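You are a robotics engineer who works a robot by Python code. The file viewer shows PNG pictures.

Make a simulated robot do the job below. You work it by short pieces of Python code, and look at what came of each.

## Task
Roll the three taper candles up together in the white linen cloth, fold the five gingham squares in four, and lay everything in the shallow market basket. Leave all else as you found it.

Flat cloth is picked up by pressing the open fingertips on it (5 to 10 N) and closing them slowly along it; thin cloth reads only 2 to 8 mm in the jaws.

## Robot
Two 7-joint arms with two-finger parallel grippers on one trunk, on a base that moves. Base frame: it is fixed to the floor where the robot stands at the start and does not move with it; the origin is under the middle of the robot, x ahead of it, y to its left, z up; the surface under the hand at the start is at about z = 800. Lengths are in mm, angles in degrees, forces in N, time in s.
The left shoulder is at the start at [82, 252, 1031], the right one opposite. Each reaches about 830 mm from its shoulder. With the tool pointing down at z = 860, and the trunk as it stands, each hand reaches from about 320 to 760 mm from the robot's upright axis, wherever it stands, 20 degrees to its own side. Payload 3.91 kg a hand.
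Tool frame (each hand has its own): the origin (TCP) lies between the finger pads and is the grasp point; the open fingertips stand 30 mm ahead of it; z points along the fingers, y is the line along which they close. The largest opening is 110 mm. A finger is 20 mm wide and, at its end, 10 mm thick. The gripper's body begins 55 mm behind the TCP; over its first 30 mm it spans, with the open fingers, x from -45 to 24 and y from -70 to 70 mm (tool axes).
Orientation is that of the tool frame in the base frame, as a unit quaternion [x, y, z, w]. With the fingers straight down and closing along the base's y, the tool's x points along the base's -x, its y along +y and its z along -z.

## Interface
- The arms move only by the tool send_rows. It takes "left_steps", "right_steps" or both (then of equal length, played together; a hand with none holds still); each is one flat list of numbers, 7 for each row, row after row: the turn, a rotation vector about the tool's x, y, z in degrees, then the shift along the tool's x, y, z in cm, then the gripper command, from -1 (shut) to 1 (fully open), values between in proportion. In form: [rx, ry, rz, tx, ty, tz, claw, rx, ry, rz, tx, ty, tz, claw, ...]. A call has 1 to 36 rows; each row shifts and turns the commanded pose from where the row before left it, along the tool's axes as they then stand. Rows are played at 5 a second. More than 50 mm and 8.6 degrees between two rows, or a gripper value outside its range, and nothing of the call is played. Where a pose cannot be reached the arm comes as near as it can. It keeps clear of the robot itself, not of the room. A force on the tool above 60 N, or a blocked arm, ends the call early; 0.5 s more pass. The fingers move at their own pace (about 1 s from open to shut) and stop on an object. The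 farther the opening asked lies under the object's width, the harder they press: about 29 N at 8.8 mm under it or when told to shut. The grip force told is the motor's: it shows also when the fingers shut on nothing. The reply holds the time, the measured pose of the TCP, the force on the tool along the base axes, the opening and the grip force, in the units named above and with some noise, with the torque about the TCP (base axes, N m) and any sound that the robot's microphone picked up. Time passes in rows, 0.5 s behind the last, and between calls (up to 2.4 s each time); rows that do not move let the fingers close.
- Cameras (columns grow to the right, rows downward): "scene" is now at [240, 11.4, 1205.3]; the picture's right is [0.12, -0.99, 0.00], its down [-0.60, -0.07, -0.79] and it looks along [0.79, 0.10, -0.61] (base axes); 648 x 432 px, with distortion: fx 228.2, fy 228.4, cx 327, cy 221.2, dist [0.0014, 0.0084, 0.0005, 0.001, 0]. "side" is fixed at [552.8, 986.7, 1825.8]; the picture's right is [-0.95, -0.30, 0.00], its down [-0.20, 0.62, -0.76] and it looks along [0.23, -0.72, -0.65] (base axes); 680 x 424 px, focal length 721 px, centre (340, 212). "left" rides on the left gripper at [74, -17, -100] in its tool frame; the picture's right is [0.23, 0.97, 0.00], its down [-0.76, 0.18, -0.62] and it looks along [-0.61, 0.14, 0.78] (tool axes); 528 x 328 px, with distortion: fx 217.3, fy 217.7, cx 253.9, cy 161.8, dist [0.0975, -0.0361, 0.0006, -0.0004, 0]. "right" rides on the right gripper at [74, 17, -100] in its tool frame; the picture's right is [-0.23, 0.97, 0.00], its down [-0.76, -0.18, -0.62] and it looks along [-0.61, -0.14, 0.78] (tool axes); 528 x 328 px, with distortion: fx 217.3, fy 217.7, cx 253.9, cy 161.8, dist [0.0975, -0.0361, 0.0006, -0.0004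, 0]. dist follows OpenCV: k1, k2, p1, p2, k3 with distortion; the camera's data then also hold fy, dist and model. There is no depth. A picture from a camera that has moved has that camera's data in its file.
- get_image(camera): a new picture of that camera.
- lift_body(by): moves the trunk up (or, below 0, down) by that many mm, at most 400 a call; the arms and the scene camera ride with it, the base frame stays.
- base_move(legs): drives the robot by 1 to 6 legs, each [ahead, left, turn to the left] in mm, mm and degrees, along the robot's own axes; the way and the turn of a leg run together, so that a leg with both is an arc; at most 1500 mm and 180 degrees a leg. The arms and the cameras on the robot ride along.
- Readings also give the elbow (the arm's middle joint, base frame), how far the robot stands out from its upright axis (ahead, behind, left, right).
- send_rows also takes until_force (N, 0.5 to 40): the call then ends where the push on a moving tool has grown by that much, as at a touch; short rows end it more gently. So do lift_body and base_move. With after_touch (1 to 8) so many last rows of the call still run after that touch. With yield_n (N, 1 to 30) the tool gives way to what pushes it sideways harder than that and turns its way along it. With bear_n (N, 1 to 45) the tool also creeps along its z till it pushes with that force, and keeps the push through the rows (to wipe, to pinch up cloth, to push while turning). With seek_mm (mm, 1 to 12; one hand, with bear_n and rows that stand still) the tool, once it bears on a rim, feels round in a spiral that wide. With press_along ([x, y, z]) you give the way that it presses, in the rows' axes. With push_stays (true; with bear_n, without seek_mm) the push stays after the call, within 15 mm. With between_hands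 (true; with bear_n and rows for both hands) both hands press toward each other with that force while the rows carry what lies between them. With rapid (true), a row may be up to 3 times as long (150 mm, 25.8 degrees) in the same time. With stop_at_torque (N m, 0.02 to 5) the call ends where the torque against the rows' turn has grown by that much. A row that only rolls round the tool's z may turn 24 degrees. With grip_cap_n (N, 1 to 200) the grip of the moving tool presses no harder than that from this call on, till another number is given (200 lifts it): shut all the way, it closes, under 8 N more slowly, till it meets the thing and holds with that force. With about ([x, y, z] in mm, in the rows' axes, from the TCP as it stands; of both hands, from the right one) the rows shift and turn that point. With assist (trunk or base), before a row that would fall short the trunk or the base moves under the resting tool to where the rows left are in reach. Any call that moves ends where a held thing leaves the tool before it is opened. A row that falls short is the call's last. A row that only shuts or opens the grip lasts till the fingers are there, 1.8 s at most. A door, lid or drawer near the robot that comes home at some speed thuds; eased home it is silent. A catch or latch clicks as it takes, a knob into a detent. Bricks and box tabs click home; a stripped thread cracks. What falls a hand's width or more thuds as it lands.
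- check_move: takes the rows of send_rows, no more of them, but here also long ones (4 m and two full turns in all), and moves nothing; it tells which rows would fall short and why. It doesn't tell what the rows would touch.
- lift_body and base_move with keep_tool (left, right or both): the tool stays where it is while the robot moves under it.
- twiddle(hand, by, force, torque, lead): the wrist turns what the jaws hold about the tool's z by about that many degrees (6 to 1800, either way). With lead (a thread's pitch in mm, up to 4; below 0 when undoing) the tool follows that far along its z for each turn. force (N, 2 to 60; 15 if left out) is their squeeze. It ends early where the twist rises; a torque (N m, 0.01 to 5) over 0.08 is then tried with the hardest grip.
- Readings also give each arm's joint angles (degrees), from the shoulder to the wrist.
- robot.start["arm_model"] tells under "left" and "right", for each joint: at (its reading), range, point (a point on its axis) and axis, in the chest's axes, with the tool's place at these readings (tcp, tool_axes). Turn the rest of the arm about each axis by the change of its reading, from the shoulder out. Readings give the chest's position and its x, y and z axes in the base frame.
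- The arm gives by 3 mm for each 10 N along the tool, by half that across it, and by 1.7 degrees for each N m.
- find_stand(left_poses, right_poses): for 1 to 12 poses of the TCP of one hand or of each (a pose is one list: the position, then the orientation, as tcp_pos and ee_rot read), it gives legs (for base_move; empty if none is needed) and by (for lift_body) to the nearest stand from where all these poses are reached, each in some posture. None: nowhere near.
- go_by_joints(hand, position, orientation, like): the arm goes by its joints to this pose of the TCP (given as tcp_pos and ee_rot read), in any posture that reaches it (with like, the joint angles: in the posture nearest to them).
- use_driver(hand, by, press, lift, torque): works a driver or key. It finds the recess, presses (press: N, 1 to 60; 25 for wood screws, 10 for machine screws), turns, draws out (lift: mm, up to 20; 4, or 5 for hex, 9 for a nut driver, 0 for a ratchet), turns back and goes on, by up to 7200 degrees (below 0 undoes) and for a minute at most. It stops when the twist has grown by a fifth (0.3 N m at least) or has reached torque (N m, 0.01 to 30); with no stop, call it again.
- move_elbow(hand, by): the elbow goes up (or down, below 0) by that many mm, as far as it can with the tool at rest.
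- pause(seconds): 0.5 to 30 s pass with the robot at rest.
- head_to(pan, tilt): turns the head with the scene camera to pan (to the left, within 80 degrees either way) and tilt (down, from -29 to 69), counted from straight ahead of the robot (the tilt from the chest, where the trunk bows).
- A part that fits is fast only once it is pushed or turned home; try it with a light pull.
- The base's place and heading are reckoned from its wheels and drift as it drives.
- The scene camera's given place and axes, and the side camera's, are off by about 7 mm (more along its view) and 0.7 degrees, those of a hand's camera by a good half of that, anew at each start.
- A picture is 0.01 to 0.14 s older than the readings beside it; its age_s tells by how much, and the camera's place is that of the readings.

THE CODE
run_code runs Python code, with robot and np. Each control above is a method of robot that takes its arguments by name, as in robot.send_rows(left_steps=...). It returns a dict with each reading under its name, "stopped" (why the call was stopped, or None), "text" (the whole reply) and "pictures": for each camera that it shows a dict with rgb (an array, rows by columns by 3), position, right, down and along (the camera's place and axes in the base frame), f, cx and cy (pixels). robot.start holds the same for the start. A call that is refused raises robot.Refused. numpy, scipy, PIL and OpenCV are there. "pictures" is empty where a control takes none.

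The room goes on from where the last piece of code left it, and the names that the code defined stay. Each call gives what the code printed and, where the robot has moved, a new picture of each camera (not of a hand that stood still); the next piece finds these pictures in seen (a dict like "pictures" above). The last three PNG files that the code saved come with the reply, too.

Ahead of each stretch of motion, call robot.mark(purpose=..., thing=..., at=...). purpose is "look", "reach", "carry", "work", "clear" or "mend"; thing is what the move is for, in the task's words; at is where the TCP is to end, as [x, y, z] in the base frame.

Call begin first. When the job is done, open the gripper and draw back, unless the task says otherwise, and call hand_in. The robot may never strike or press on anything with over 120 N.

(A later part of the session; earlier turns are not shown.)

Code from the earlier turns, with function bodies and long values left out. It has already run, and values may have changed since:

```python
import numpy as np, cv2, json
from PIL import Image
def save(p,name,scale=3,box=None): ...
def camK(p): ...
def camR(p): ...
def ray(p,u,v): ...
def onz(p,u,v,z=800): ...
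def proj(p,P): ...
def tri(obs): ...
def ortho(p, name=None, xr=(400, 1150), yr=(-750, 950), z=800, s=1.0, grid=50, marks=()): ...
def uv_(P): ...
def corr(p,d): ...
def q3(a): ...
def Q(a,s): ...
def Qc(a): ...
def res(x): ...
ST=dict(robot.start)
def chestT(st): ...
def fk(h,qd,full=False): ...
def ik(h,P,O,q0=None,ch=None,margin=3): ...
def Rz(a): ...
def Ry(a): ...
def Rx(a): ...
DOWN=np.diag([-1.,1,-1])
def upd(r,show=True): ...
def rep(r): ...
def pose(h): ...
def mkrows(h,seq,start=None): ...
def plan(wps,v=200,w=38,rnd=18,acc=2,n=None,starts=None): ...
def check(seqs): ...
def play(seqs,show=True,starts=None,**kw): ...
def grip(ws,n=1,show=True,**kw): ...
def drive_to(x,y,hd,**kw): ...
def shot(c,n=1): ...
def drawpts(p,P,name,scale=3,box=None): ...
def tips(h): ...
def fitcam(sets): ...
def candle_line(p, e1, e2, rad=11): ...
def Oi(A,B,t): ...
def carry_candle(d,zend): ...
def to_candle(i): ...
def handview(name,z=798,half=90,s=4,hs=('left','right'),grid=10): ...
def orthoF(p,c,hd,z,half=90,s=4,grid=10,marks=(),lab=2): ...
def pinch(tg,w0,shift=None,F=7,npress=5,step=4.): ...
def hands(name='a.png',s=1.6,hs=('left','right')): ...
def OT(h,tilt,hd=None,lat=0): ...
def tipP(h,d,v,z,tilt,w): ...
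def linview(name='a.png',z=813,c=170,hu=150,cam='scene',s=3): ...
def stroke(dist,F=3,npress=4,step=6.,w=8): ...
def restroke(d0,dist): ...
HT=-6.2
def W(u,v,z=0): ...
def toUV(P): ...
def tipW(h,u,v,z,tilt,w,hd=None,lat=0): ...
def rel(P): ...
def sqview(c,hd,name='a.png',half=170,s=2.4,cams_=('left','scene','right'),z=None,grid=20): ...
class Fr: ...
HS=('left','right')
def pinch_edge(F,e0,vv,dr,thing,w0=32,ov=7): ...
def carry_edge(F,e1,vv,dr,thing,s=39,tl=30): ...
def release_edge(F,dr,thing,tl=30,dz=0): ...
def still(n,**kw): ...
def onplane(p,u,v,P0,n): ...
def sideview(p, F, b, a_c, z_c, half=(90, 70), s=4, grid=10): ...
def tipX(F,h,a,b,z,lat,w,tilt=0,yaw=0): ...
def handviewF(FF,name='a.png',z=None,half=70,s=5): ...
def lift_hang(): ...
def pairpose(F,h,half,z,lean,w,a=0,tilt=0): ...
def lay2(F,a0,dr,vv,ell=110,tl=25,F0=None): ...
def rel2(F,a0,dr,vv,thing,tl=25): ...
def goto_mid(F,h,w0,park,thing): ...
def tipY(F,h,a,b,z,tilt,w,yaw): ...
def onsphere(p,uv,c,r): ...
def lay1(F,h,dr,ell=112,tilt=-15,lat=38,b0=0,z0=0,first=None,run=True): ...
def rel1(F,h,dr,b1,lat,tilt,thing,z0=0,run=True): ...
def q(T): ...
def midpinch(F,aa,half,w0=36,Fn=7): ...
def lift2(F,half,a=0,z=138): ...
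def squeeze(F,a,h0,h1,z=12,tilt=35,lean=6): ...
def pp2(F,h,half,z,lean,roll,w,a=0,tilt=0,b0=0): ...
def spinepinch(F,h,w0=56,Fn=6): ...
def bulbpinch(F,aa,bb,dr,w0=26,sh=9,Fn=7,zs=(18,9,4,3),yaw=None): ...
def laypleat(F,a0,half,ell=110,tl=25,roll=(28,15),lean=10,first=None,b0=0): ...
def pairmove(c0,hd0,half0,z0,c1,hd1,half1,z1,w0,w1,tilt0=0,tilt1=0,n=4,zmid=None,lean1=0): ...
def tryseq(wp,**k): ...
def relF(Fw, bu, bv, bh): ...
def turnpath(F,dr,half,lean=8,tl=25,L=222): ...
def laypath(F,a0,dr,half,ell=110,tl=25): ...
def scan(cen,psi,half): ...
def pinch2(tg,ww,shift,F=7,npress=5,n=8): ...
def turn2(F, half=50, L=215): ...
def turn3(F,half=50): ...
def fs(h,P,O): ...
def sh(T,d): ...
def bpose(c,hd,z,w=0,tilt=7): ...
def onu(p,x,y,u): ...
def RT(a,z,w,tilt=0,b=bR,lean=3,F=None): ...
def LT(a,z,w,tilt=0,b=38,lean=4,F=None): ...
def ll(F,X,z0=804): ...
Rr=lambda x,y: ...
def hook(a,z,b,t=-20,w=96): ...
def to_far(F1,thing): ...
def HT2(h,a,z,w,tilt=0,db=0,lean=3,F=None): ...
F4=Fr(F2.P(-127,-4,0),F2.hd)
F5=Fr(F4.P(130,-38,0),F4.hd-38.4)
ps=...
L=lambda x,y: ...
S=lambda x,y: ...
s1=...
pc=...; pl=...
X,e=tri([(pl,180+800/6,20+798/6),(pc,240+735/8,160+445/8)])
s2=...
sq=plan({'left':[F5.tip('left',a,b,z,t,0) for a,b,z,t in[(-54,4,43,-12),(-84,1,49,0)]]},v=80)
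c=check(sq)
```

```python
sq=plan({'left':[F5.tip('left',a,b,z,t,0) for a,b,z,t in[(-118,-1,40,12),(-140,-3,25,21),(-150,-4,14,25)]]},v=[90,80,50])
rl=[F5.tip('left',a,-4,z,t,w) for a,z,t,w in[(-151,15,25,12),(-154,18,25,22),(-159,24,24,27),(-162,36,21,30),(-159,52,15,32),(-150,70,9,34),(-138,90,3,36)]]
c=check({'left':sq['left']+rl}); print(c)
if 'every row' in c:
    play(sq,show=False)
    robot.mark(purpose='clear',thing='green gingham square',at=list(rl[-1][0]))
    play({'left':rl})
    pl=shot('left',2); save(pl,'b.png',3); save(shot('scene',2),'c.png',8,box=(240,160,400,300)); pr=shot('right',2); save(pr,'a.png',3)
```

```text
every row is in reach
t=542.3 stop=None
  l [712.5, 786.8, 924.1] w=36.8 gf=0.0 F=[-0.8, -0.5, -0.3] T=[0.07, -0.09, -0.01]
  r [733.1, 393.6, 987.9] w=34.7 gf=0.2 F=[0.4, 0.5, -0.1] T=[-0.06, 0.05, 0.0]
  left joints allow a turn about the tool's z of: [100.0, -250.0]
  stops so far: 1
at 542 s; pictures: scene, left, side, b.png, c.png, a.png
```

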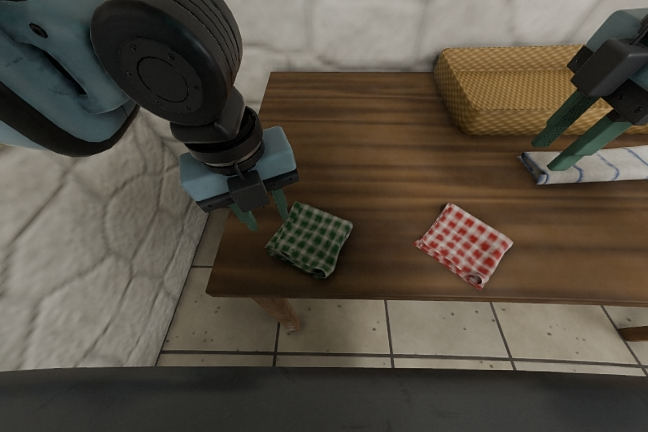

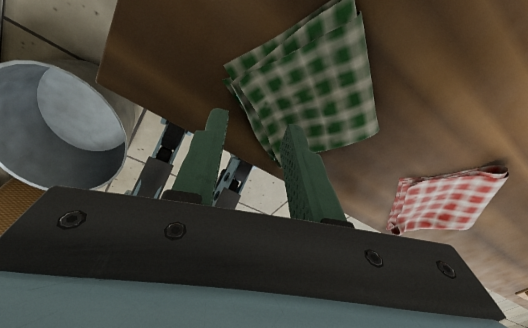

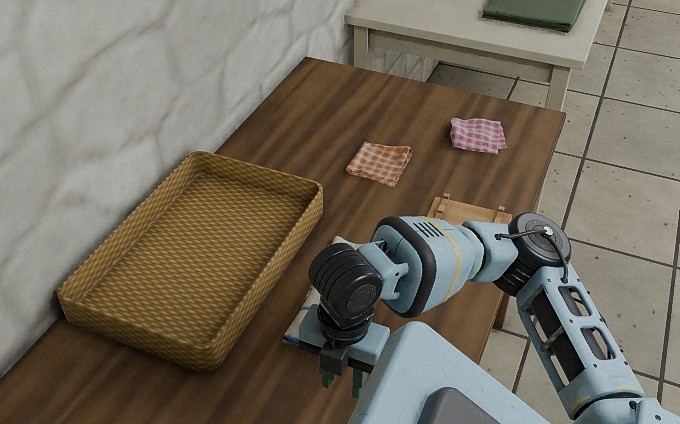

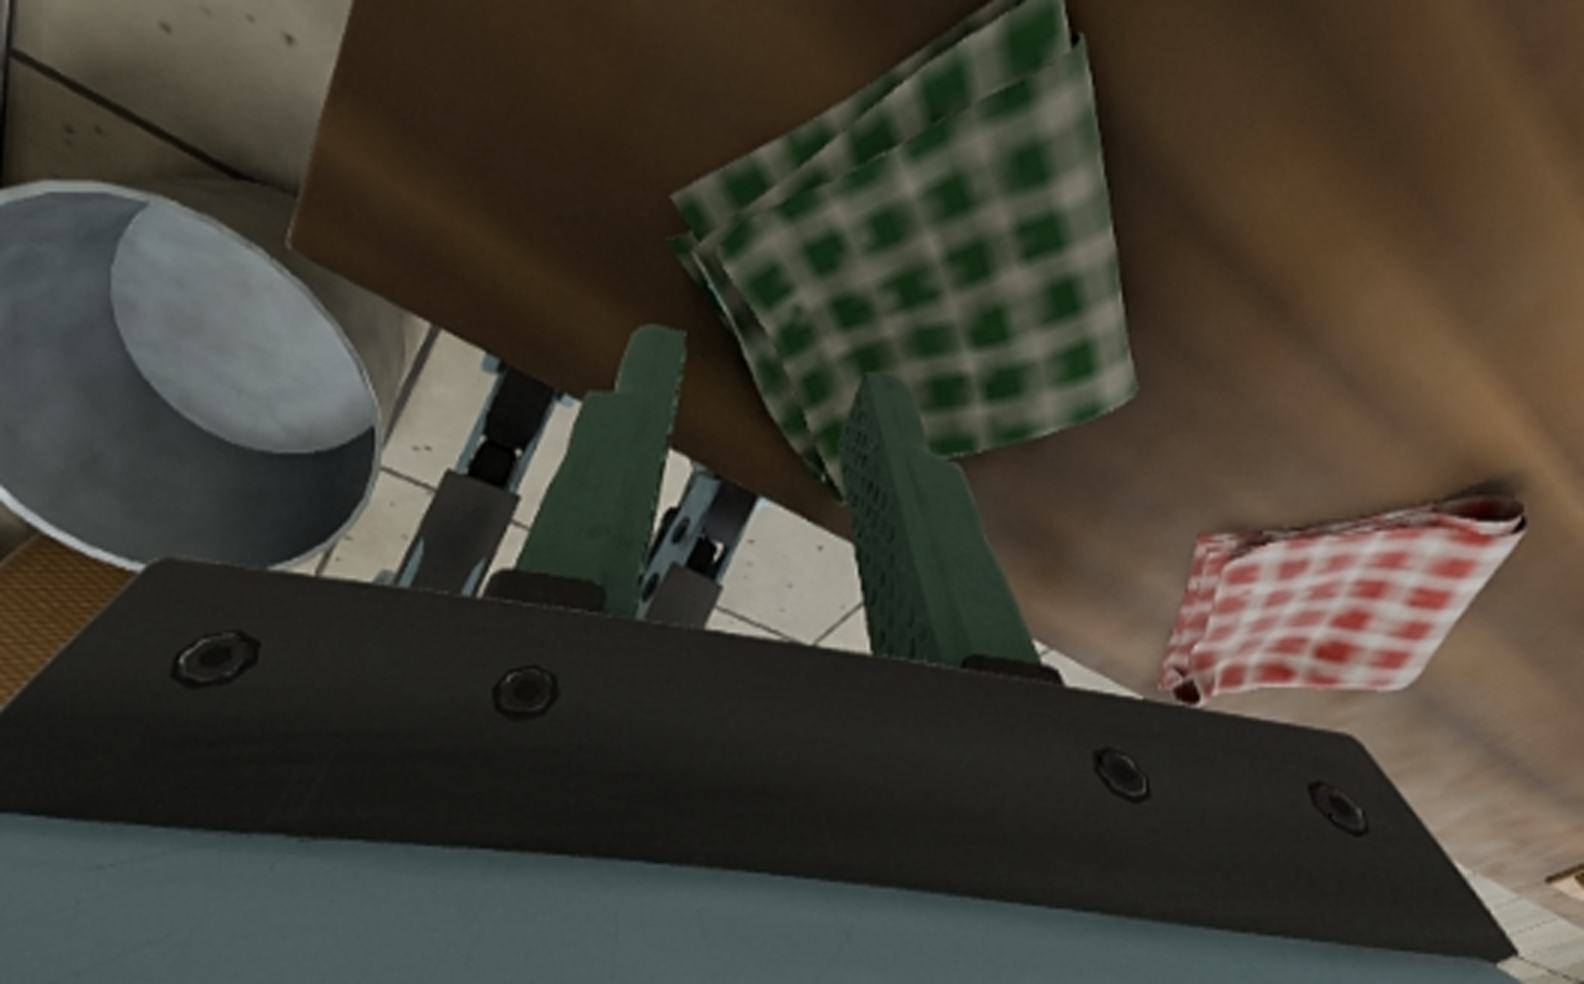

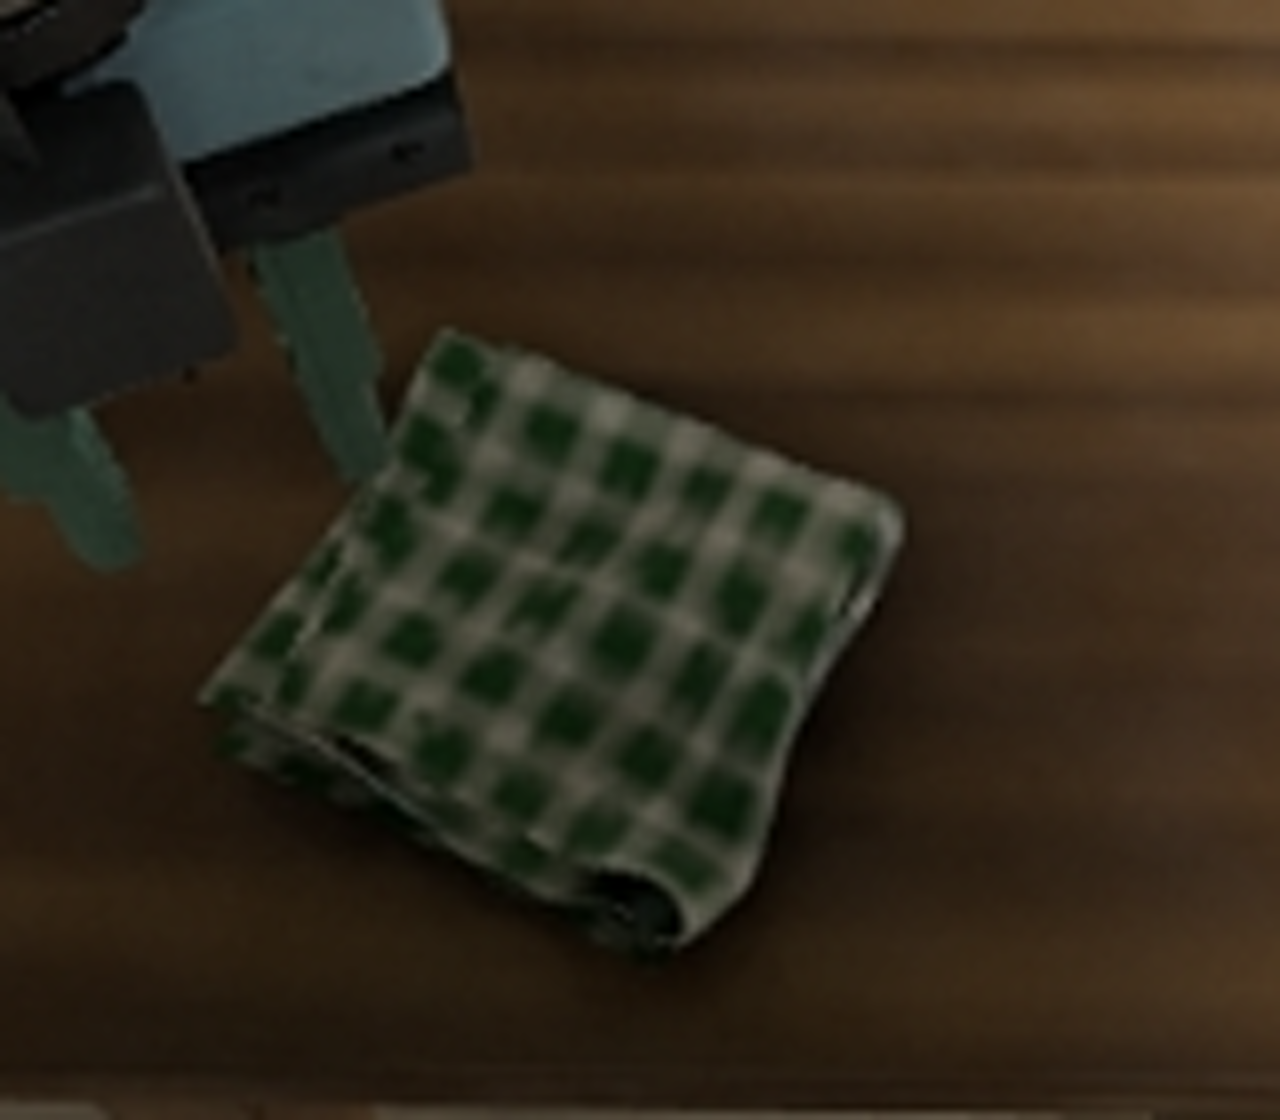

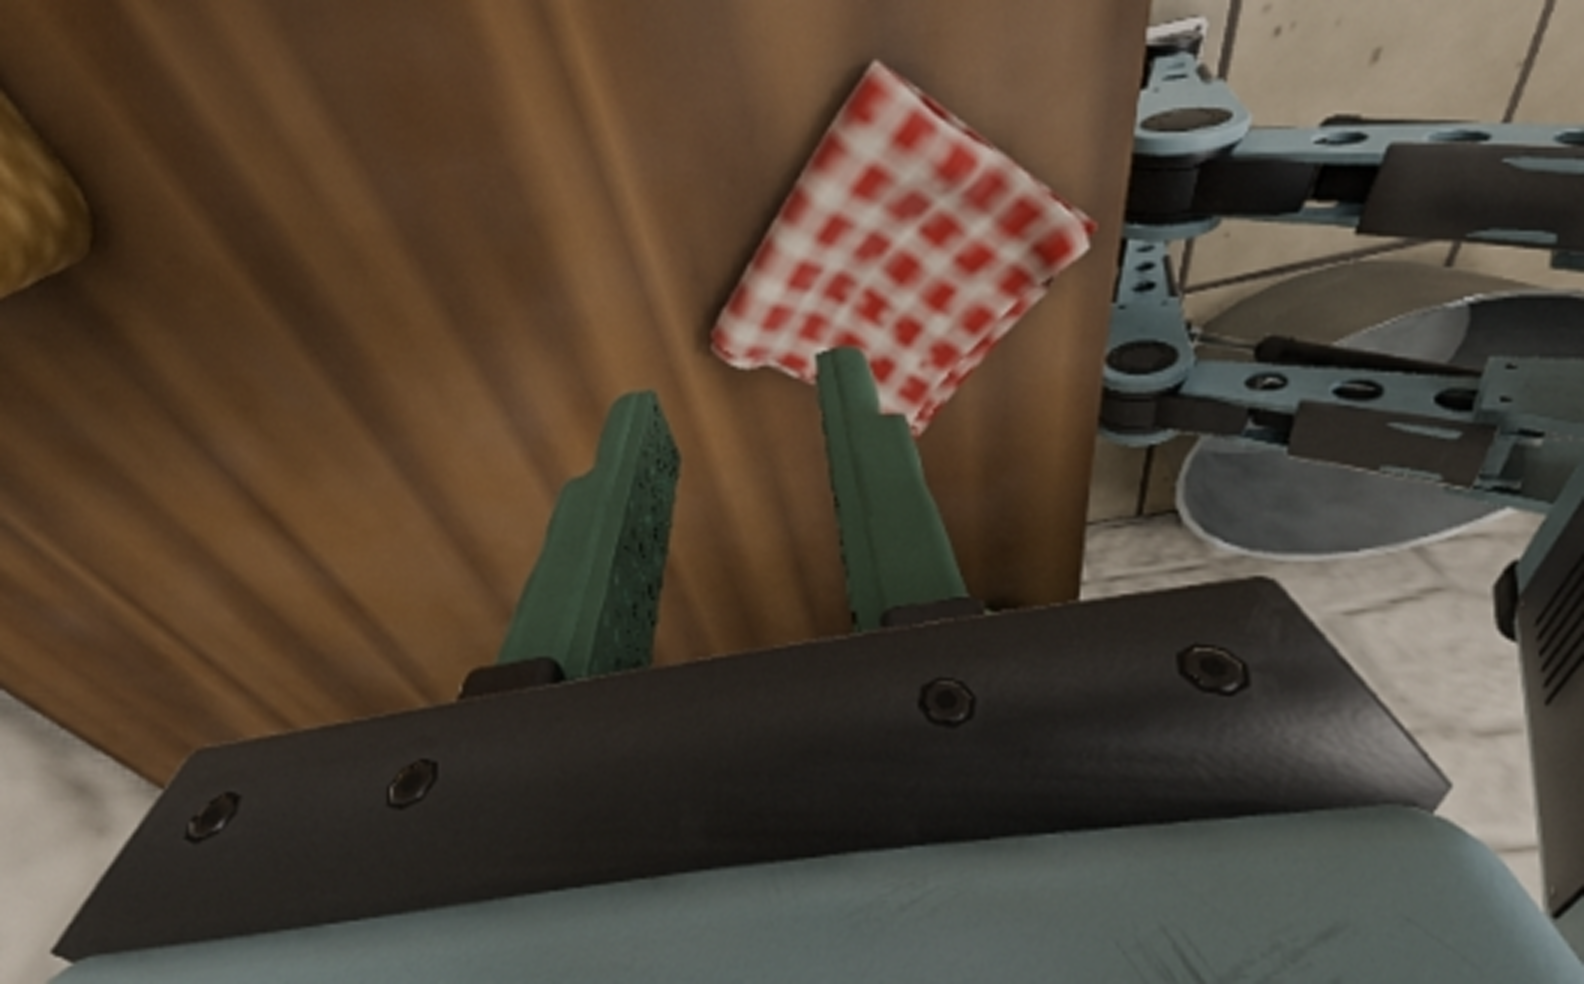

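```python
from scipy.optimize import least_squares
A=[(pl,x/3,y/3) for x,y in[(0,190),(60,183),(150,198),(250,262),(330,335),(378,420),(372,490),(320,545),(220,574),(140,570),(60,535),(0,487)]]+[(pr,x/3,y/3) for x,y in[(1195,440),(1178,490),(1200,535),(1290,557),(1420,545),(1510,510),(1340,345),(1420,308),(1520,293),(1584,297)]]
def res(x): return [np.linalg.norm(toUV(onz(p,a,b,x[2]))-x[:2])-x[3] for p,a,b in A]
s=least_squares(res,[-70,1140,300,170]); print(s.x.round(),np.round(s.fun))
print('inner bottom',[toUV(onz(pl,x/3,y/3,5)).round().tolist() for x,y in[(148,203),(112,280),(150,380),(250,440),(340,448),(375,425)]])
print('outer bottom',[toUV(onz(pl,x/3,y/3,0)).round().tolist() for x,y in[(200,178),(290,190),(400,320),(405,370)]],[toUV(onz(pr,x/3,y/3,0)).round().tolist() for x,y in[(1205,325),(1280,278),(1370,262)]])
print('wall',[toUV(onz(pl,x/3,y/3,0)).round().tolist() for x,y in[(10,20),(3,160)]],[toUV(onz(pr,x/3,y/3,0)).round().tolist() for x,y in[(1090,525),(1170,513)]])
print('table corner',toUV(onz(pl,290/3,245/3,804)).round(), 'base',toUV(np.array(ST['robot x, y, heading'])).round())
X,e=tri([(pl,513/3,395/3),(pr,1140/3,400/3)]); print(toUV(X).round(),X[2],e)
print('toe',[toUV(onz(pr,x/3,y/3,20)).round().tolist() for x,y in[(1150,28),(1200,20),(1205,45)]])
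```

```text
[-152. 1233.  228.  279.] [ -6.   7.  19.   5.  -5. -16. -27. -16.  28.  54.  38.   7.  43.  37.
  10. -49. -46. -25. -10. -12. -22. -15.]
inner bottom [[-16.0, 1377.0], [-165.0, 1404.0], [-323.0, 1343.0], [-368.0, 1198.0], [-306.0, 1074.0], [-224.0, 1039.0]]
outer bottom [[55.0, 1331.0], [105.0, 1235.0], [-6.0, 1064.0], [-91.0, 1031.0]] [[41.0, 1073.0], [-59.0, 1015.0], [-187.0, 1021.0]]
wall [[126.0, 1534.0], [-61.0, 1533.0]] [[195.0, 1512.0], [37.0, 1514.0]]
table corner [543. 971.] base [216. 759.]
[323. 880.] 459.9966195487741 [30.786574606864317, 30.786574606864306]
toe [[196.0, 603.0], [136.0, 611.0], [125.0, 641.0]]
at 542 s; pictures: none, as the robot has not moved
```

```python
import time
def stand(h,P,O):
    legs,by=fs(h,P,O)
    if legs is None: return None
    x,y,hd=ST['robot x, y, heading']; p=np.array([x,y,0.])
    for a,l,t in legs:
        p=p+Rz(hd+t/2)@np.array([a,l,0]); hd+=t
    return (toUV(p).round().tolist(),round(hd-HT),by)
t0=time.time()
for h in HS:
  for (u,v) in ((885,945),):
    for z in (5,100):
      for tilt,az in ((0,0),(25,0),(25,-45),(25,45),(45,0),(45,-40)):
        O=Rz(HT+az)@Ry(-tilt)@DOWN
        print(h,z,tilt,az,stand(h,W(u,v,z)-O[:,2]*30,O))
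print(time.time()-t0)
```

```text
left 5 0 0 None
left 5 25 0 None
left 5 25 -45 None
left 5 25 45 None
left 5 45 0 None
left 5 45 -40 None
left 100 0 0 None
left 100 25 0 None
left 100 25 -45 None
left 100 25 45 None
left 100 45 0 None
left 100 45 -40 None
right 5 0 0 None
right 5 25 0 None
right 5 25 -45 None
right 5 25 45 None
right 5 45 0 None
right 5 45 -40 None
right 100 0 0 ([816.0, 1210.0], 0, -200.0)
right 100 25 0 ([816.0, 1210.0], 0, -200.0)
right 100 25 -45 ([816.0, 1210.0], 15, -200.0)
right 100 25 45 ([816.0, 1210.0], 0, -200.0)
right 100 45 0 ([291.0, 759.0], 90, -200.0)
right 100 45 -40 None
2.3953821659088135
at 542 s; pictures: scene, side
```

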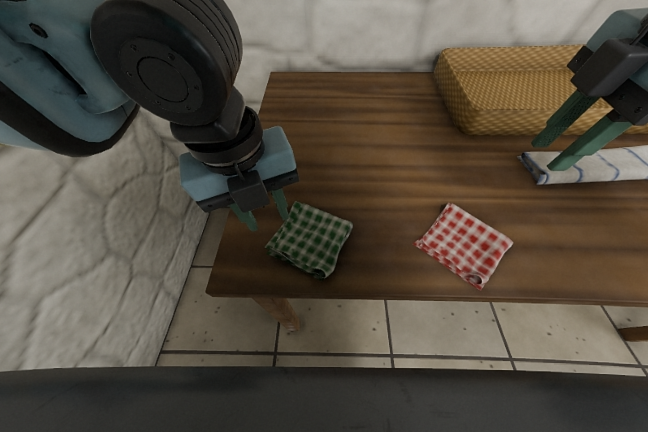

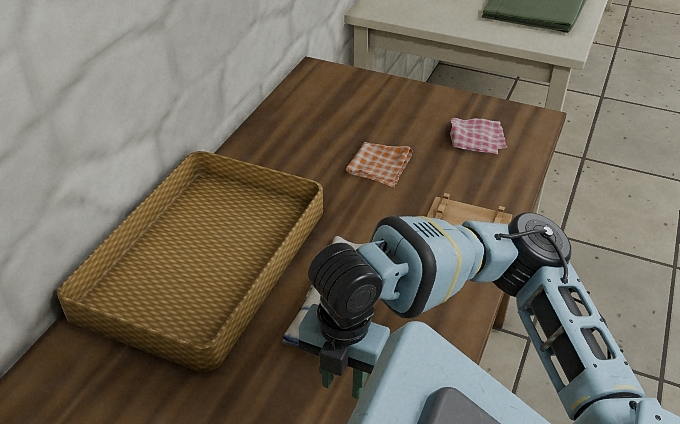

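```python
rng=np.random.default_rng(0); out=[]
t0=time.time()
for i in range(90):
    u=rng.uniform(-420,330); v=rng.uniform(-50,760)
    O=Rz(HT)@DOWN
    s=stand('right',W(u,v,4)-O[:,2]*30,O)
    if s:
        d=Rz(-s[1])[:2,:2]@(np.array([u,v])-s[0]); out.append((d[0],d[1],s[1],s[2],*s[0]))
out=np.array(out); print(len(out),time.time()-t0, np.unique(out[:,3]), np.unique(out[:,2]))
im=np.full((700,700,3),255,np.uint8)
for k in range(-700,701,100):
    cv2.line(im,(int(200-k*.6),0),(int(200-k*.6),700),(220,220,220),1); cv2.line(im,(0,int(500-k*.6)),(700,int(500-k*.6)),(220,220,220),1)
for a,l,hd,by,u,v in out: cv2.circle(im,(int(200-l*.6),int(500-a*.6)),3,(255,0,0) if by==-200 else (0,0,255),-1)
cv2.circle(im,(200,500),6,(0,0,0),-1); Image.fromarray(im).save('a.png')
print(out[:,:2].min(0),out[:,:2].max(0)); print(np.unique(out[:,[4,5,2]],axis=0).tolist())
```

```text
90 8.703885793685913 [-200.] [-90. -60. -15.   0.  15.  30.  60.]
[  59.23975336 -360.00297307] [ 244.38682395 -227.86193803]
[[-759.0, 683.0, 60.0], [-684.0, 758.0, 30.0], [-609.0, 833.0, 0.0], [-609.0, 833.0, 30.0], [-534.0, 758.0, 60.0], [-534.0, 833.0, 0.0], [-459.0, 683.0, 60.0], [-459.0, 758.0, 0.0], [-459.0, 758.0, 60.0], [-458.0, 383.0, 0.0], [-458.0, 608.0, -15.0], [-384.0, 683.0, 0.0], [-384.0, 683.0, 60.0], [-383.0, 308.0, -15.0], [-383.0, 308.0, 0.0], [-383.0, 458.0, 0.0], [-383.0, 608.0, 0.0], [-309.0, 683.0, 60.0], [-308.0, 383.0, 0.0], [-308.0, 458.0, 0.0], [-308.0, 533.0, -15.0], [-308.0, 608.0, 0.0], [-234.0, 684.0, 0.0], [-234.0, 684.0, 60.0], [-233.0, 384.0, 0.0], [-233.0, 459.0, 0.0], [-233.0, 609.0, 0.0], [-233.0, 609.0, 30.0], [-159.0, 684.0, 60.0], [-158.0, 534.0, 0.0], [-84.0, 684.0, 15.0], [-84.0, 684.0, 30.0], [-84.0, 684.0, 60.0], [-83.0, 309.0, 0.0], [-83.0, 609.0, 0.0], [-83.0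, 609.0, 60.0], [-9.0, 684.0, 0.0], [-9.0, 684.0, 60.0], [-8.0, 309.0, 0.0], [-8.0, 459.0, 0.0], [-8.0, 534.0, -15.0], [-8.0, 609.0, 0.0], [66.0, 684.0, 0.0], [67.0, 309.0, 0.0], [67.0, 384.0, 0.0], [67.0, 459.0, -15.0], [67.0, 534.0, 0.0], [141.0, 684.0, -90.0], [141.0, 759.0, -90.0], [141.0, 759.0, -15.0], [142.0, 384.0, -15.0], [142.0, 384.0, 0.0], [142.0, 459.0, 0.0], [142.0, 609.0, 0.0], [216.0, 684.0, -60.0], [216.0, 684.0, -15.0], [216.0, 759.0, -90.0], [216.0, 759.0, -15.0], [217.0, 609.0, -15.0], [291.0, 759.0, -90.0]]
at 542 s; pictures: scene, side, a.png
```

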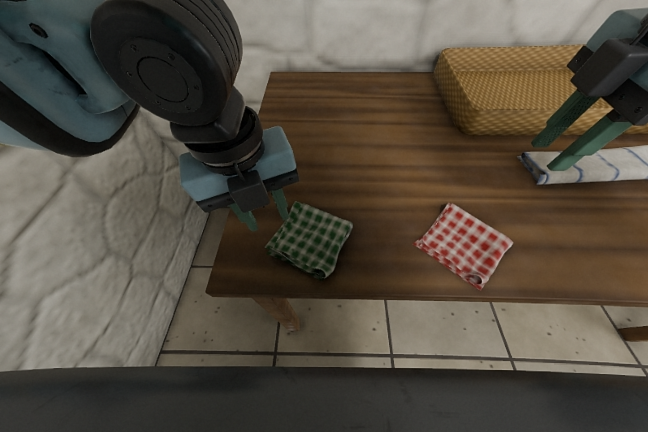

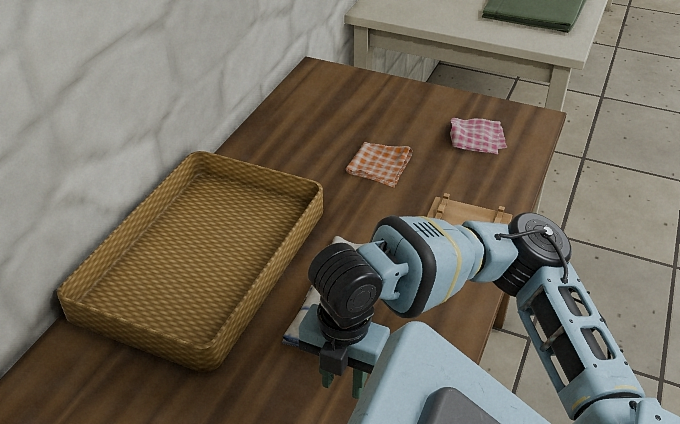

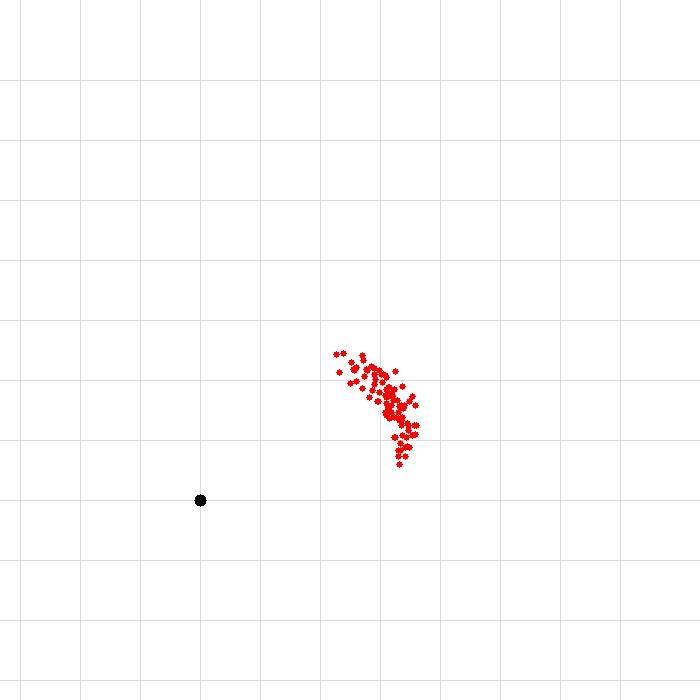

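```python
x0,y0,h0=ST['robot x, y, heading']; FR=Fr(np.array([x0,y0,0]),h0)
robot.mark(purpose='mend',thing='blue gingham square (fell on the floor)',at=list(W(895,945,34)))
wp={'left':[FR.tip('left',400,290,170,0,36)],'right':[FR.tip('right',400,-300,170,0,44)]}
sq=plan(wp,v=200,w=41); c=check(sq); print(len(sq['left']),c)
if 'every row' in c:
    play(sq,show=False)
    B=W(245,835); drive_to(B[0],B[1],HT+88)
    upd(robot.head_to(pan=0,tilt=62),False)
    pc=shot('scene',3); save(pc,'a.png',2.5); hands('b.png',1.8)
    print(ST['left_elbow'],ST['right_elbow'],toUV(np.array(ST['robot x, y, heading'])))
```

```text
10 every row is in reach
t=549.0 stop=None
  l [122.0, 1249.1, 1003.7] w=36.8 gf=0.1 F=[0.5, -1.0, -0.1] T=[0.12, 0.07, -0.01]
  r [704.0, 1141.7, 998.6] w=43.7 gf=0.0 F=[-0.1, 0.1, 0.0] T=[-0.02, -0.02, 0.0]
  stops so far: 1
[331.0, 805.2, 79.7] [460.0, 320.0, 600.0, 610.0]
[-153.0, 1134.0, 1108.9] [911.1, 939.0, 1082.9] [241.99267283 836.32675809]
at 550 s; pictures: scene, right, left, side, a.png, b.png
```

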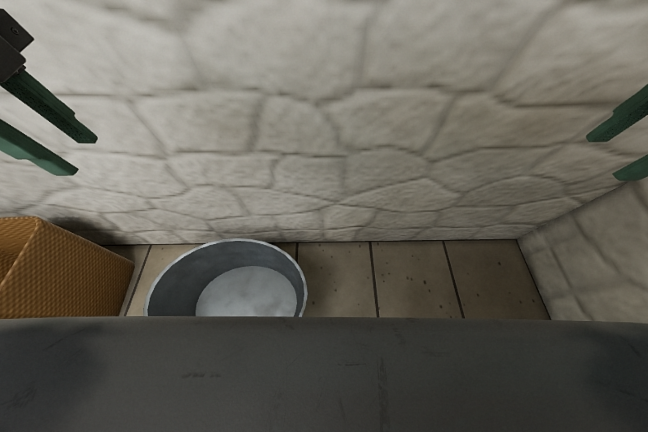

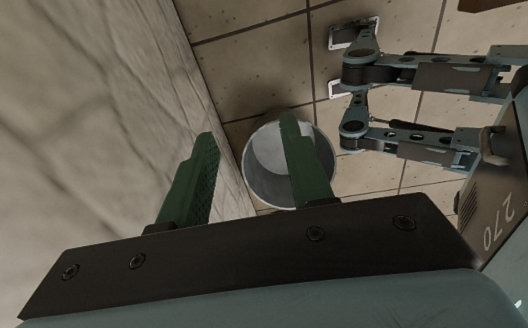

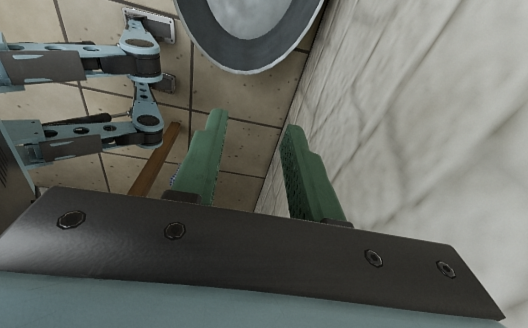

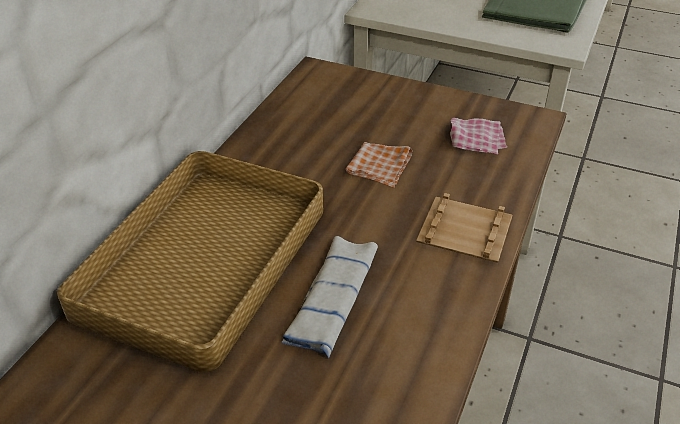

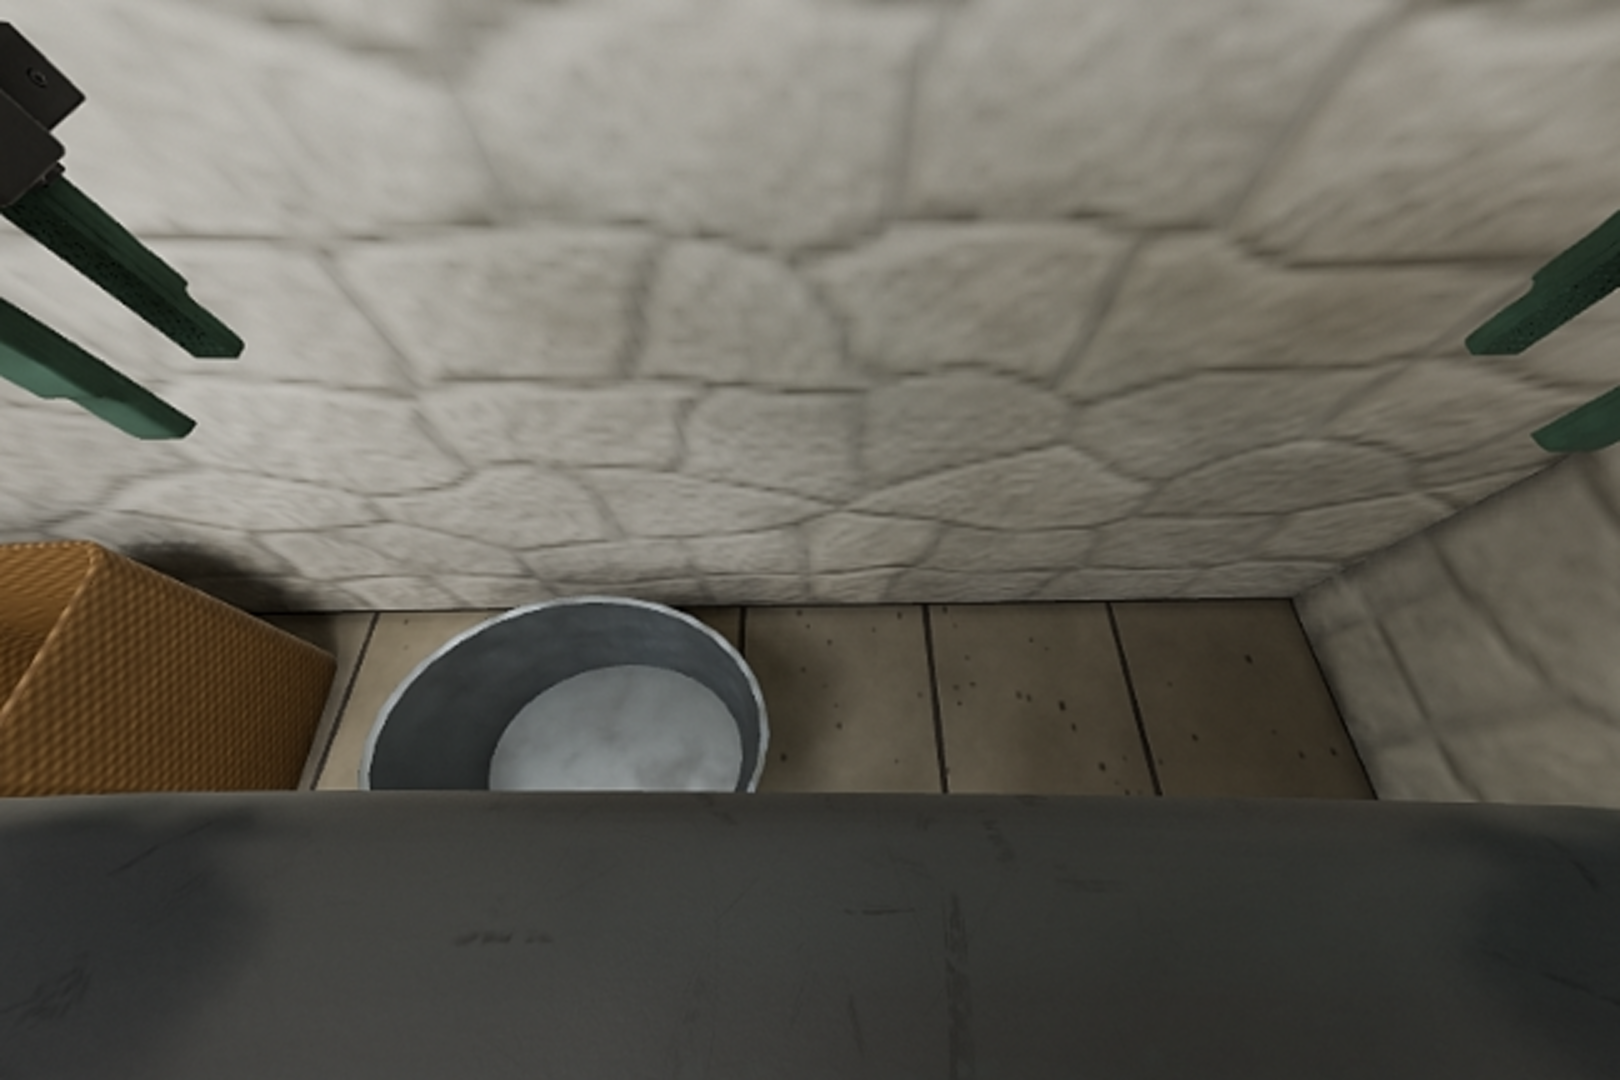

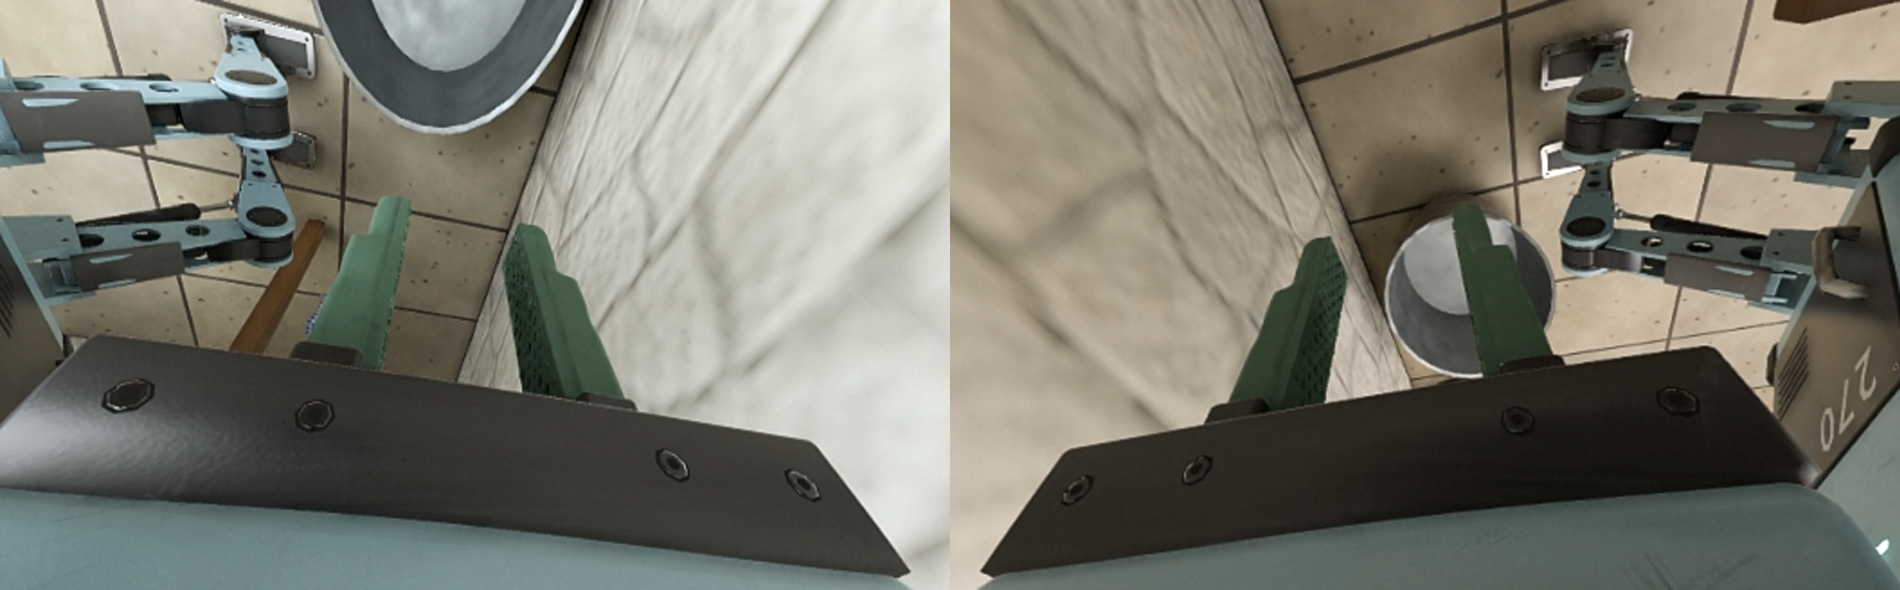

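```python
pl=shot('left',3); pr=shot('right',3)
A=[(pc,x/2.5,y/2.5) for x,y in[(362,770),(400,688),(480,625),(600,597),(700,625),(755,680),(769,730),(757,785)]]+[(pl,x/1.8,y/1.8) for x,y in[(313,5),(335,65),(380,115),(435,133),(500,112),(555,58),(582,5)]]+[(pr,(x-950)/1.8,y/1.8) for x,y in[(1384,290),(1400,245),(1440,215),(1500,215),(1545,260),(1556,300),(1450,376),(1405,348)]]
s=least_squares(res,[-100,1220,300,220]); print('rim',s.x.round(),np.round(s.fun))
A=[(pc,x/2.5,y/2.5) for x,y in[(490,775),(510,720),(570,676),(640,665),(700,685),(740,740)]]+[(pl,x/1.8,y/1.8) for x,y in[(375,5),(400,50),(440,71),(490,52),(525,5)]]
s2=least_squares(res,[-100,1220,0,200]); print('bottom',s2.x.round(),np.round(s2.fun))
print('wall',[toUV(onz(pc,x/2.5,y/2.5,0)).round().tolist() for x,y in[(380,612),(745,605),(1110,601),(1293,598)]])
print('leg',[toUV(onz(pl,x/1.8,y/1.8,0)).round().tolist() for x,y in[(308,219),(324,222)]],[toUV(onz(pr,(x-950)/1.8,y/1.8,0)).round().tolist() for x,y in[(1774,19),(1806,23)]])
print('feet',[toUV(onz(pl,x/1.8,y/1.8,15)).round().tolist() for x,y in[(220,14),(313,36),(314,78),(316,140),(316,167)]],[toUV(onz(pr,(x-950)/1.8,y/1.8,15)).round().tolist() for x,y in[(1540,47),(1632,29),(1541,90),(1540,146),(1542,178)]])
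print('hamper',toUV(onz(pc,337/2.5,658/2.5,0)))
for nm,o in dict(kneeL=[(pl,288/1.8,118/1.8),(pr,(1562-950)/1.8,256/1.8)],kneeR=[(pl,292/1.8,248/1.8),(pr,(1566-950)/1.8,135/1.8)]).items():
    X,e=tri(o); print(nm,toUV(X).round(),X[2].round(),e)
```

```text
rim [-116. 1221.  244.  279.] [ 40.  35.   1. -33. -15.  16.  26.  17. -31.  -2.  19.  20.  -2. -20.
 -30. -20.  15.  34.  16. -43. -46.  27. -24.]
bottom [-135. 1206.   -8.  232.] [  6.  14.  -7. -18.  -3.  19. -32.   4.  21.   7. -11.]
wall [[-675.0, 1574.0], [126.0, 1535.0], [931.0, 1490.0], [1330.0, 1470.0]]
leg [[578.0, 881.0], [580.0, 928.0]] [[301.0, 427.0], [271.0, 357.0]]
feet [[89.0, 746.0], [94.0, 940.0], [179.0, 935.0], [325.0, 928.0], [400.0, 922.0]] [[416.0, 926.0], [384.0, 730.0], [325.0, 931.0], [190.0, 944.0], [98.0, 946.0]]
hamper [-735.39189008 1474.1047255 ]
kneeL [ 138. 1015.] 439.0 [2.402739738179542, 2.402739738179686]
kneeR [377. 997.] 445.0 [3.367165873485471, 3.3671658734854453]
at 550 s; pictures: none, as the robot has not moved
```

```python
c_,s_=np.cos(np.radians(-3)),np.sin(np.radians(-3))
legT=(onz(pl,308/1.8,219/1.8,0)+onz(pl,324/1.8,222/1.8,0))/2
F_=Fr(np.zeros(3),HT-3); FT2=Fr(legT-F_.P(587,912,0),HT-3)
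def uv2(P): return ll(FT2,np.array([P[0],P[1],0]),0)[:2]
A=[(pc,x/2.5,y/2.5) for x,y in[(362,770),(400,688),(480,625),(600,597),(700,625),(755,680),(769,730),(757,785)]]+[(pl,x/1.8,y/1.8) for x,y in[(313,5),(335,65),(380,115),(435,133),(500,112),(555,58),(582,5)]]+[(pr,(x-950)/1.8,y/1.8) for x,y in[(1384,290),(1400,245),(1440,215),(1500,215),(1545,260),(1556,300),(1450,376),(1405,348)]]
def rese(x):
    o=[]
    for p,a,b in A:
        d=Rz(-x[5])[:2,:2]@(uv2(onz(p,a,b,x[2]))-x[:2]); o.append((np.hypot(d[0]/x[3],d[1]/x[4])-1)*270)
    return o
s=least_squares(rese,[-116,1221,244,300,250,0],diff_step=1e-2); print(s.x.round(),np.round(s.fun))
print('base',uv2(np.array(ST['robot x, y, heading'])),ST['robot x, y, heading'][2]-FT2.hd)
print('wall',[uv2(onz(pc,x/2.5,y/2.5,0)).round().tolist() for x,y in[(380,612),(745,605),(1110,601),(1293,598)]])
print('rim near',[uv2(onz(pl,x/1.8,y/1.8,s.x[2])).round().tolist() for x,y in[(313,5),(335,65),(380,115),(435,133),(500,112)]])
print('blue',uv2(onz(pl,308/1.8,322/1.8,0)),uv2(onz(pl,318/1.8,305/1.8,0)))
```

```text
[-1.330e+02  1.199e+03  2.350e+02  3.160e+02  2.420e+02 -1.000e+00] [  2.  -1.  -0.   1.  -4.  -3.  -1.  -4.   1.   9.   4.  -4.  -3.   5.
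   2.   2.   3.   3.   1. -10.   1.   0.  -4.]
base [254.1 826.3] 88.9
wall [[-700.0, 1515.0], [102.0, 1518.0], [908.0, 1515.0], [1308.0, 1516.0]]
rim near [[16.0, 984.0], [98.0, 1021.0], [166.0, 1110.0], [176.0, 1225.0], [109.0, 1348.0]]
blue [1035.2  877.3] [940.7 914. ]
at 550 s; pictures: none, as the robot has not moved
```

```python
B=FT2.P(316,915,0)
r=drive_to(B[0],B[1],FT2.hd+88)
print(uv2(np.array(ST['robot x, y, heading'])),ST['robot x, y, heading'][2]-FT2.hd)
pl=shot('left',3); pr=shot('right',3); hands('b.png',1.8)
```

```text
t=554.6 stop=stopped in leg 1: the robot was blocked (the scanner: something stands in the base's way); the commanded pose is now the measured one
  l [180.1, 1306.2, 1003.5] w=36.8 gf=0.1 F=[0.4, -0.7, -0.1] T=[0.1, 0.06, -0.01]
  r [761.0, 1192.3, 998.4] w=43.7 gf=0.0 F=[-0.5, -0.1, -0.4] T=[0.0, -0.06, 0.0]
  stops so far: 2
  stopped in leg 1: the robot was blocked (the scanner: something stands in the base's way); the commanded pose is now the measured one
[386.1, 857.5, 78.7] [460.0, 320.0, 600.0, 610.0]
[300.3 886.7] 87.9
at 555 s; pictures: scene, right, left, side, b.png
```

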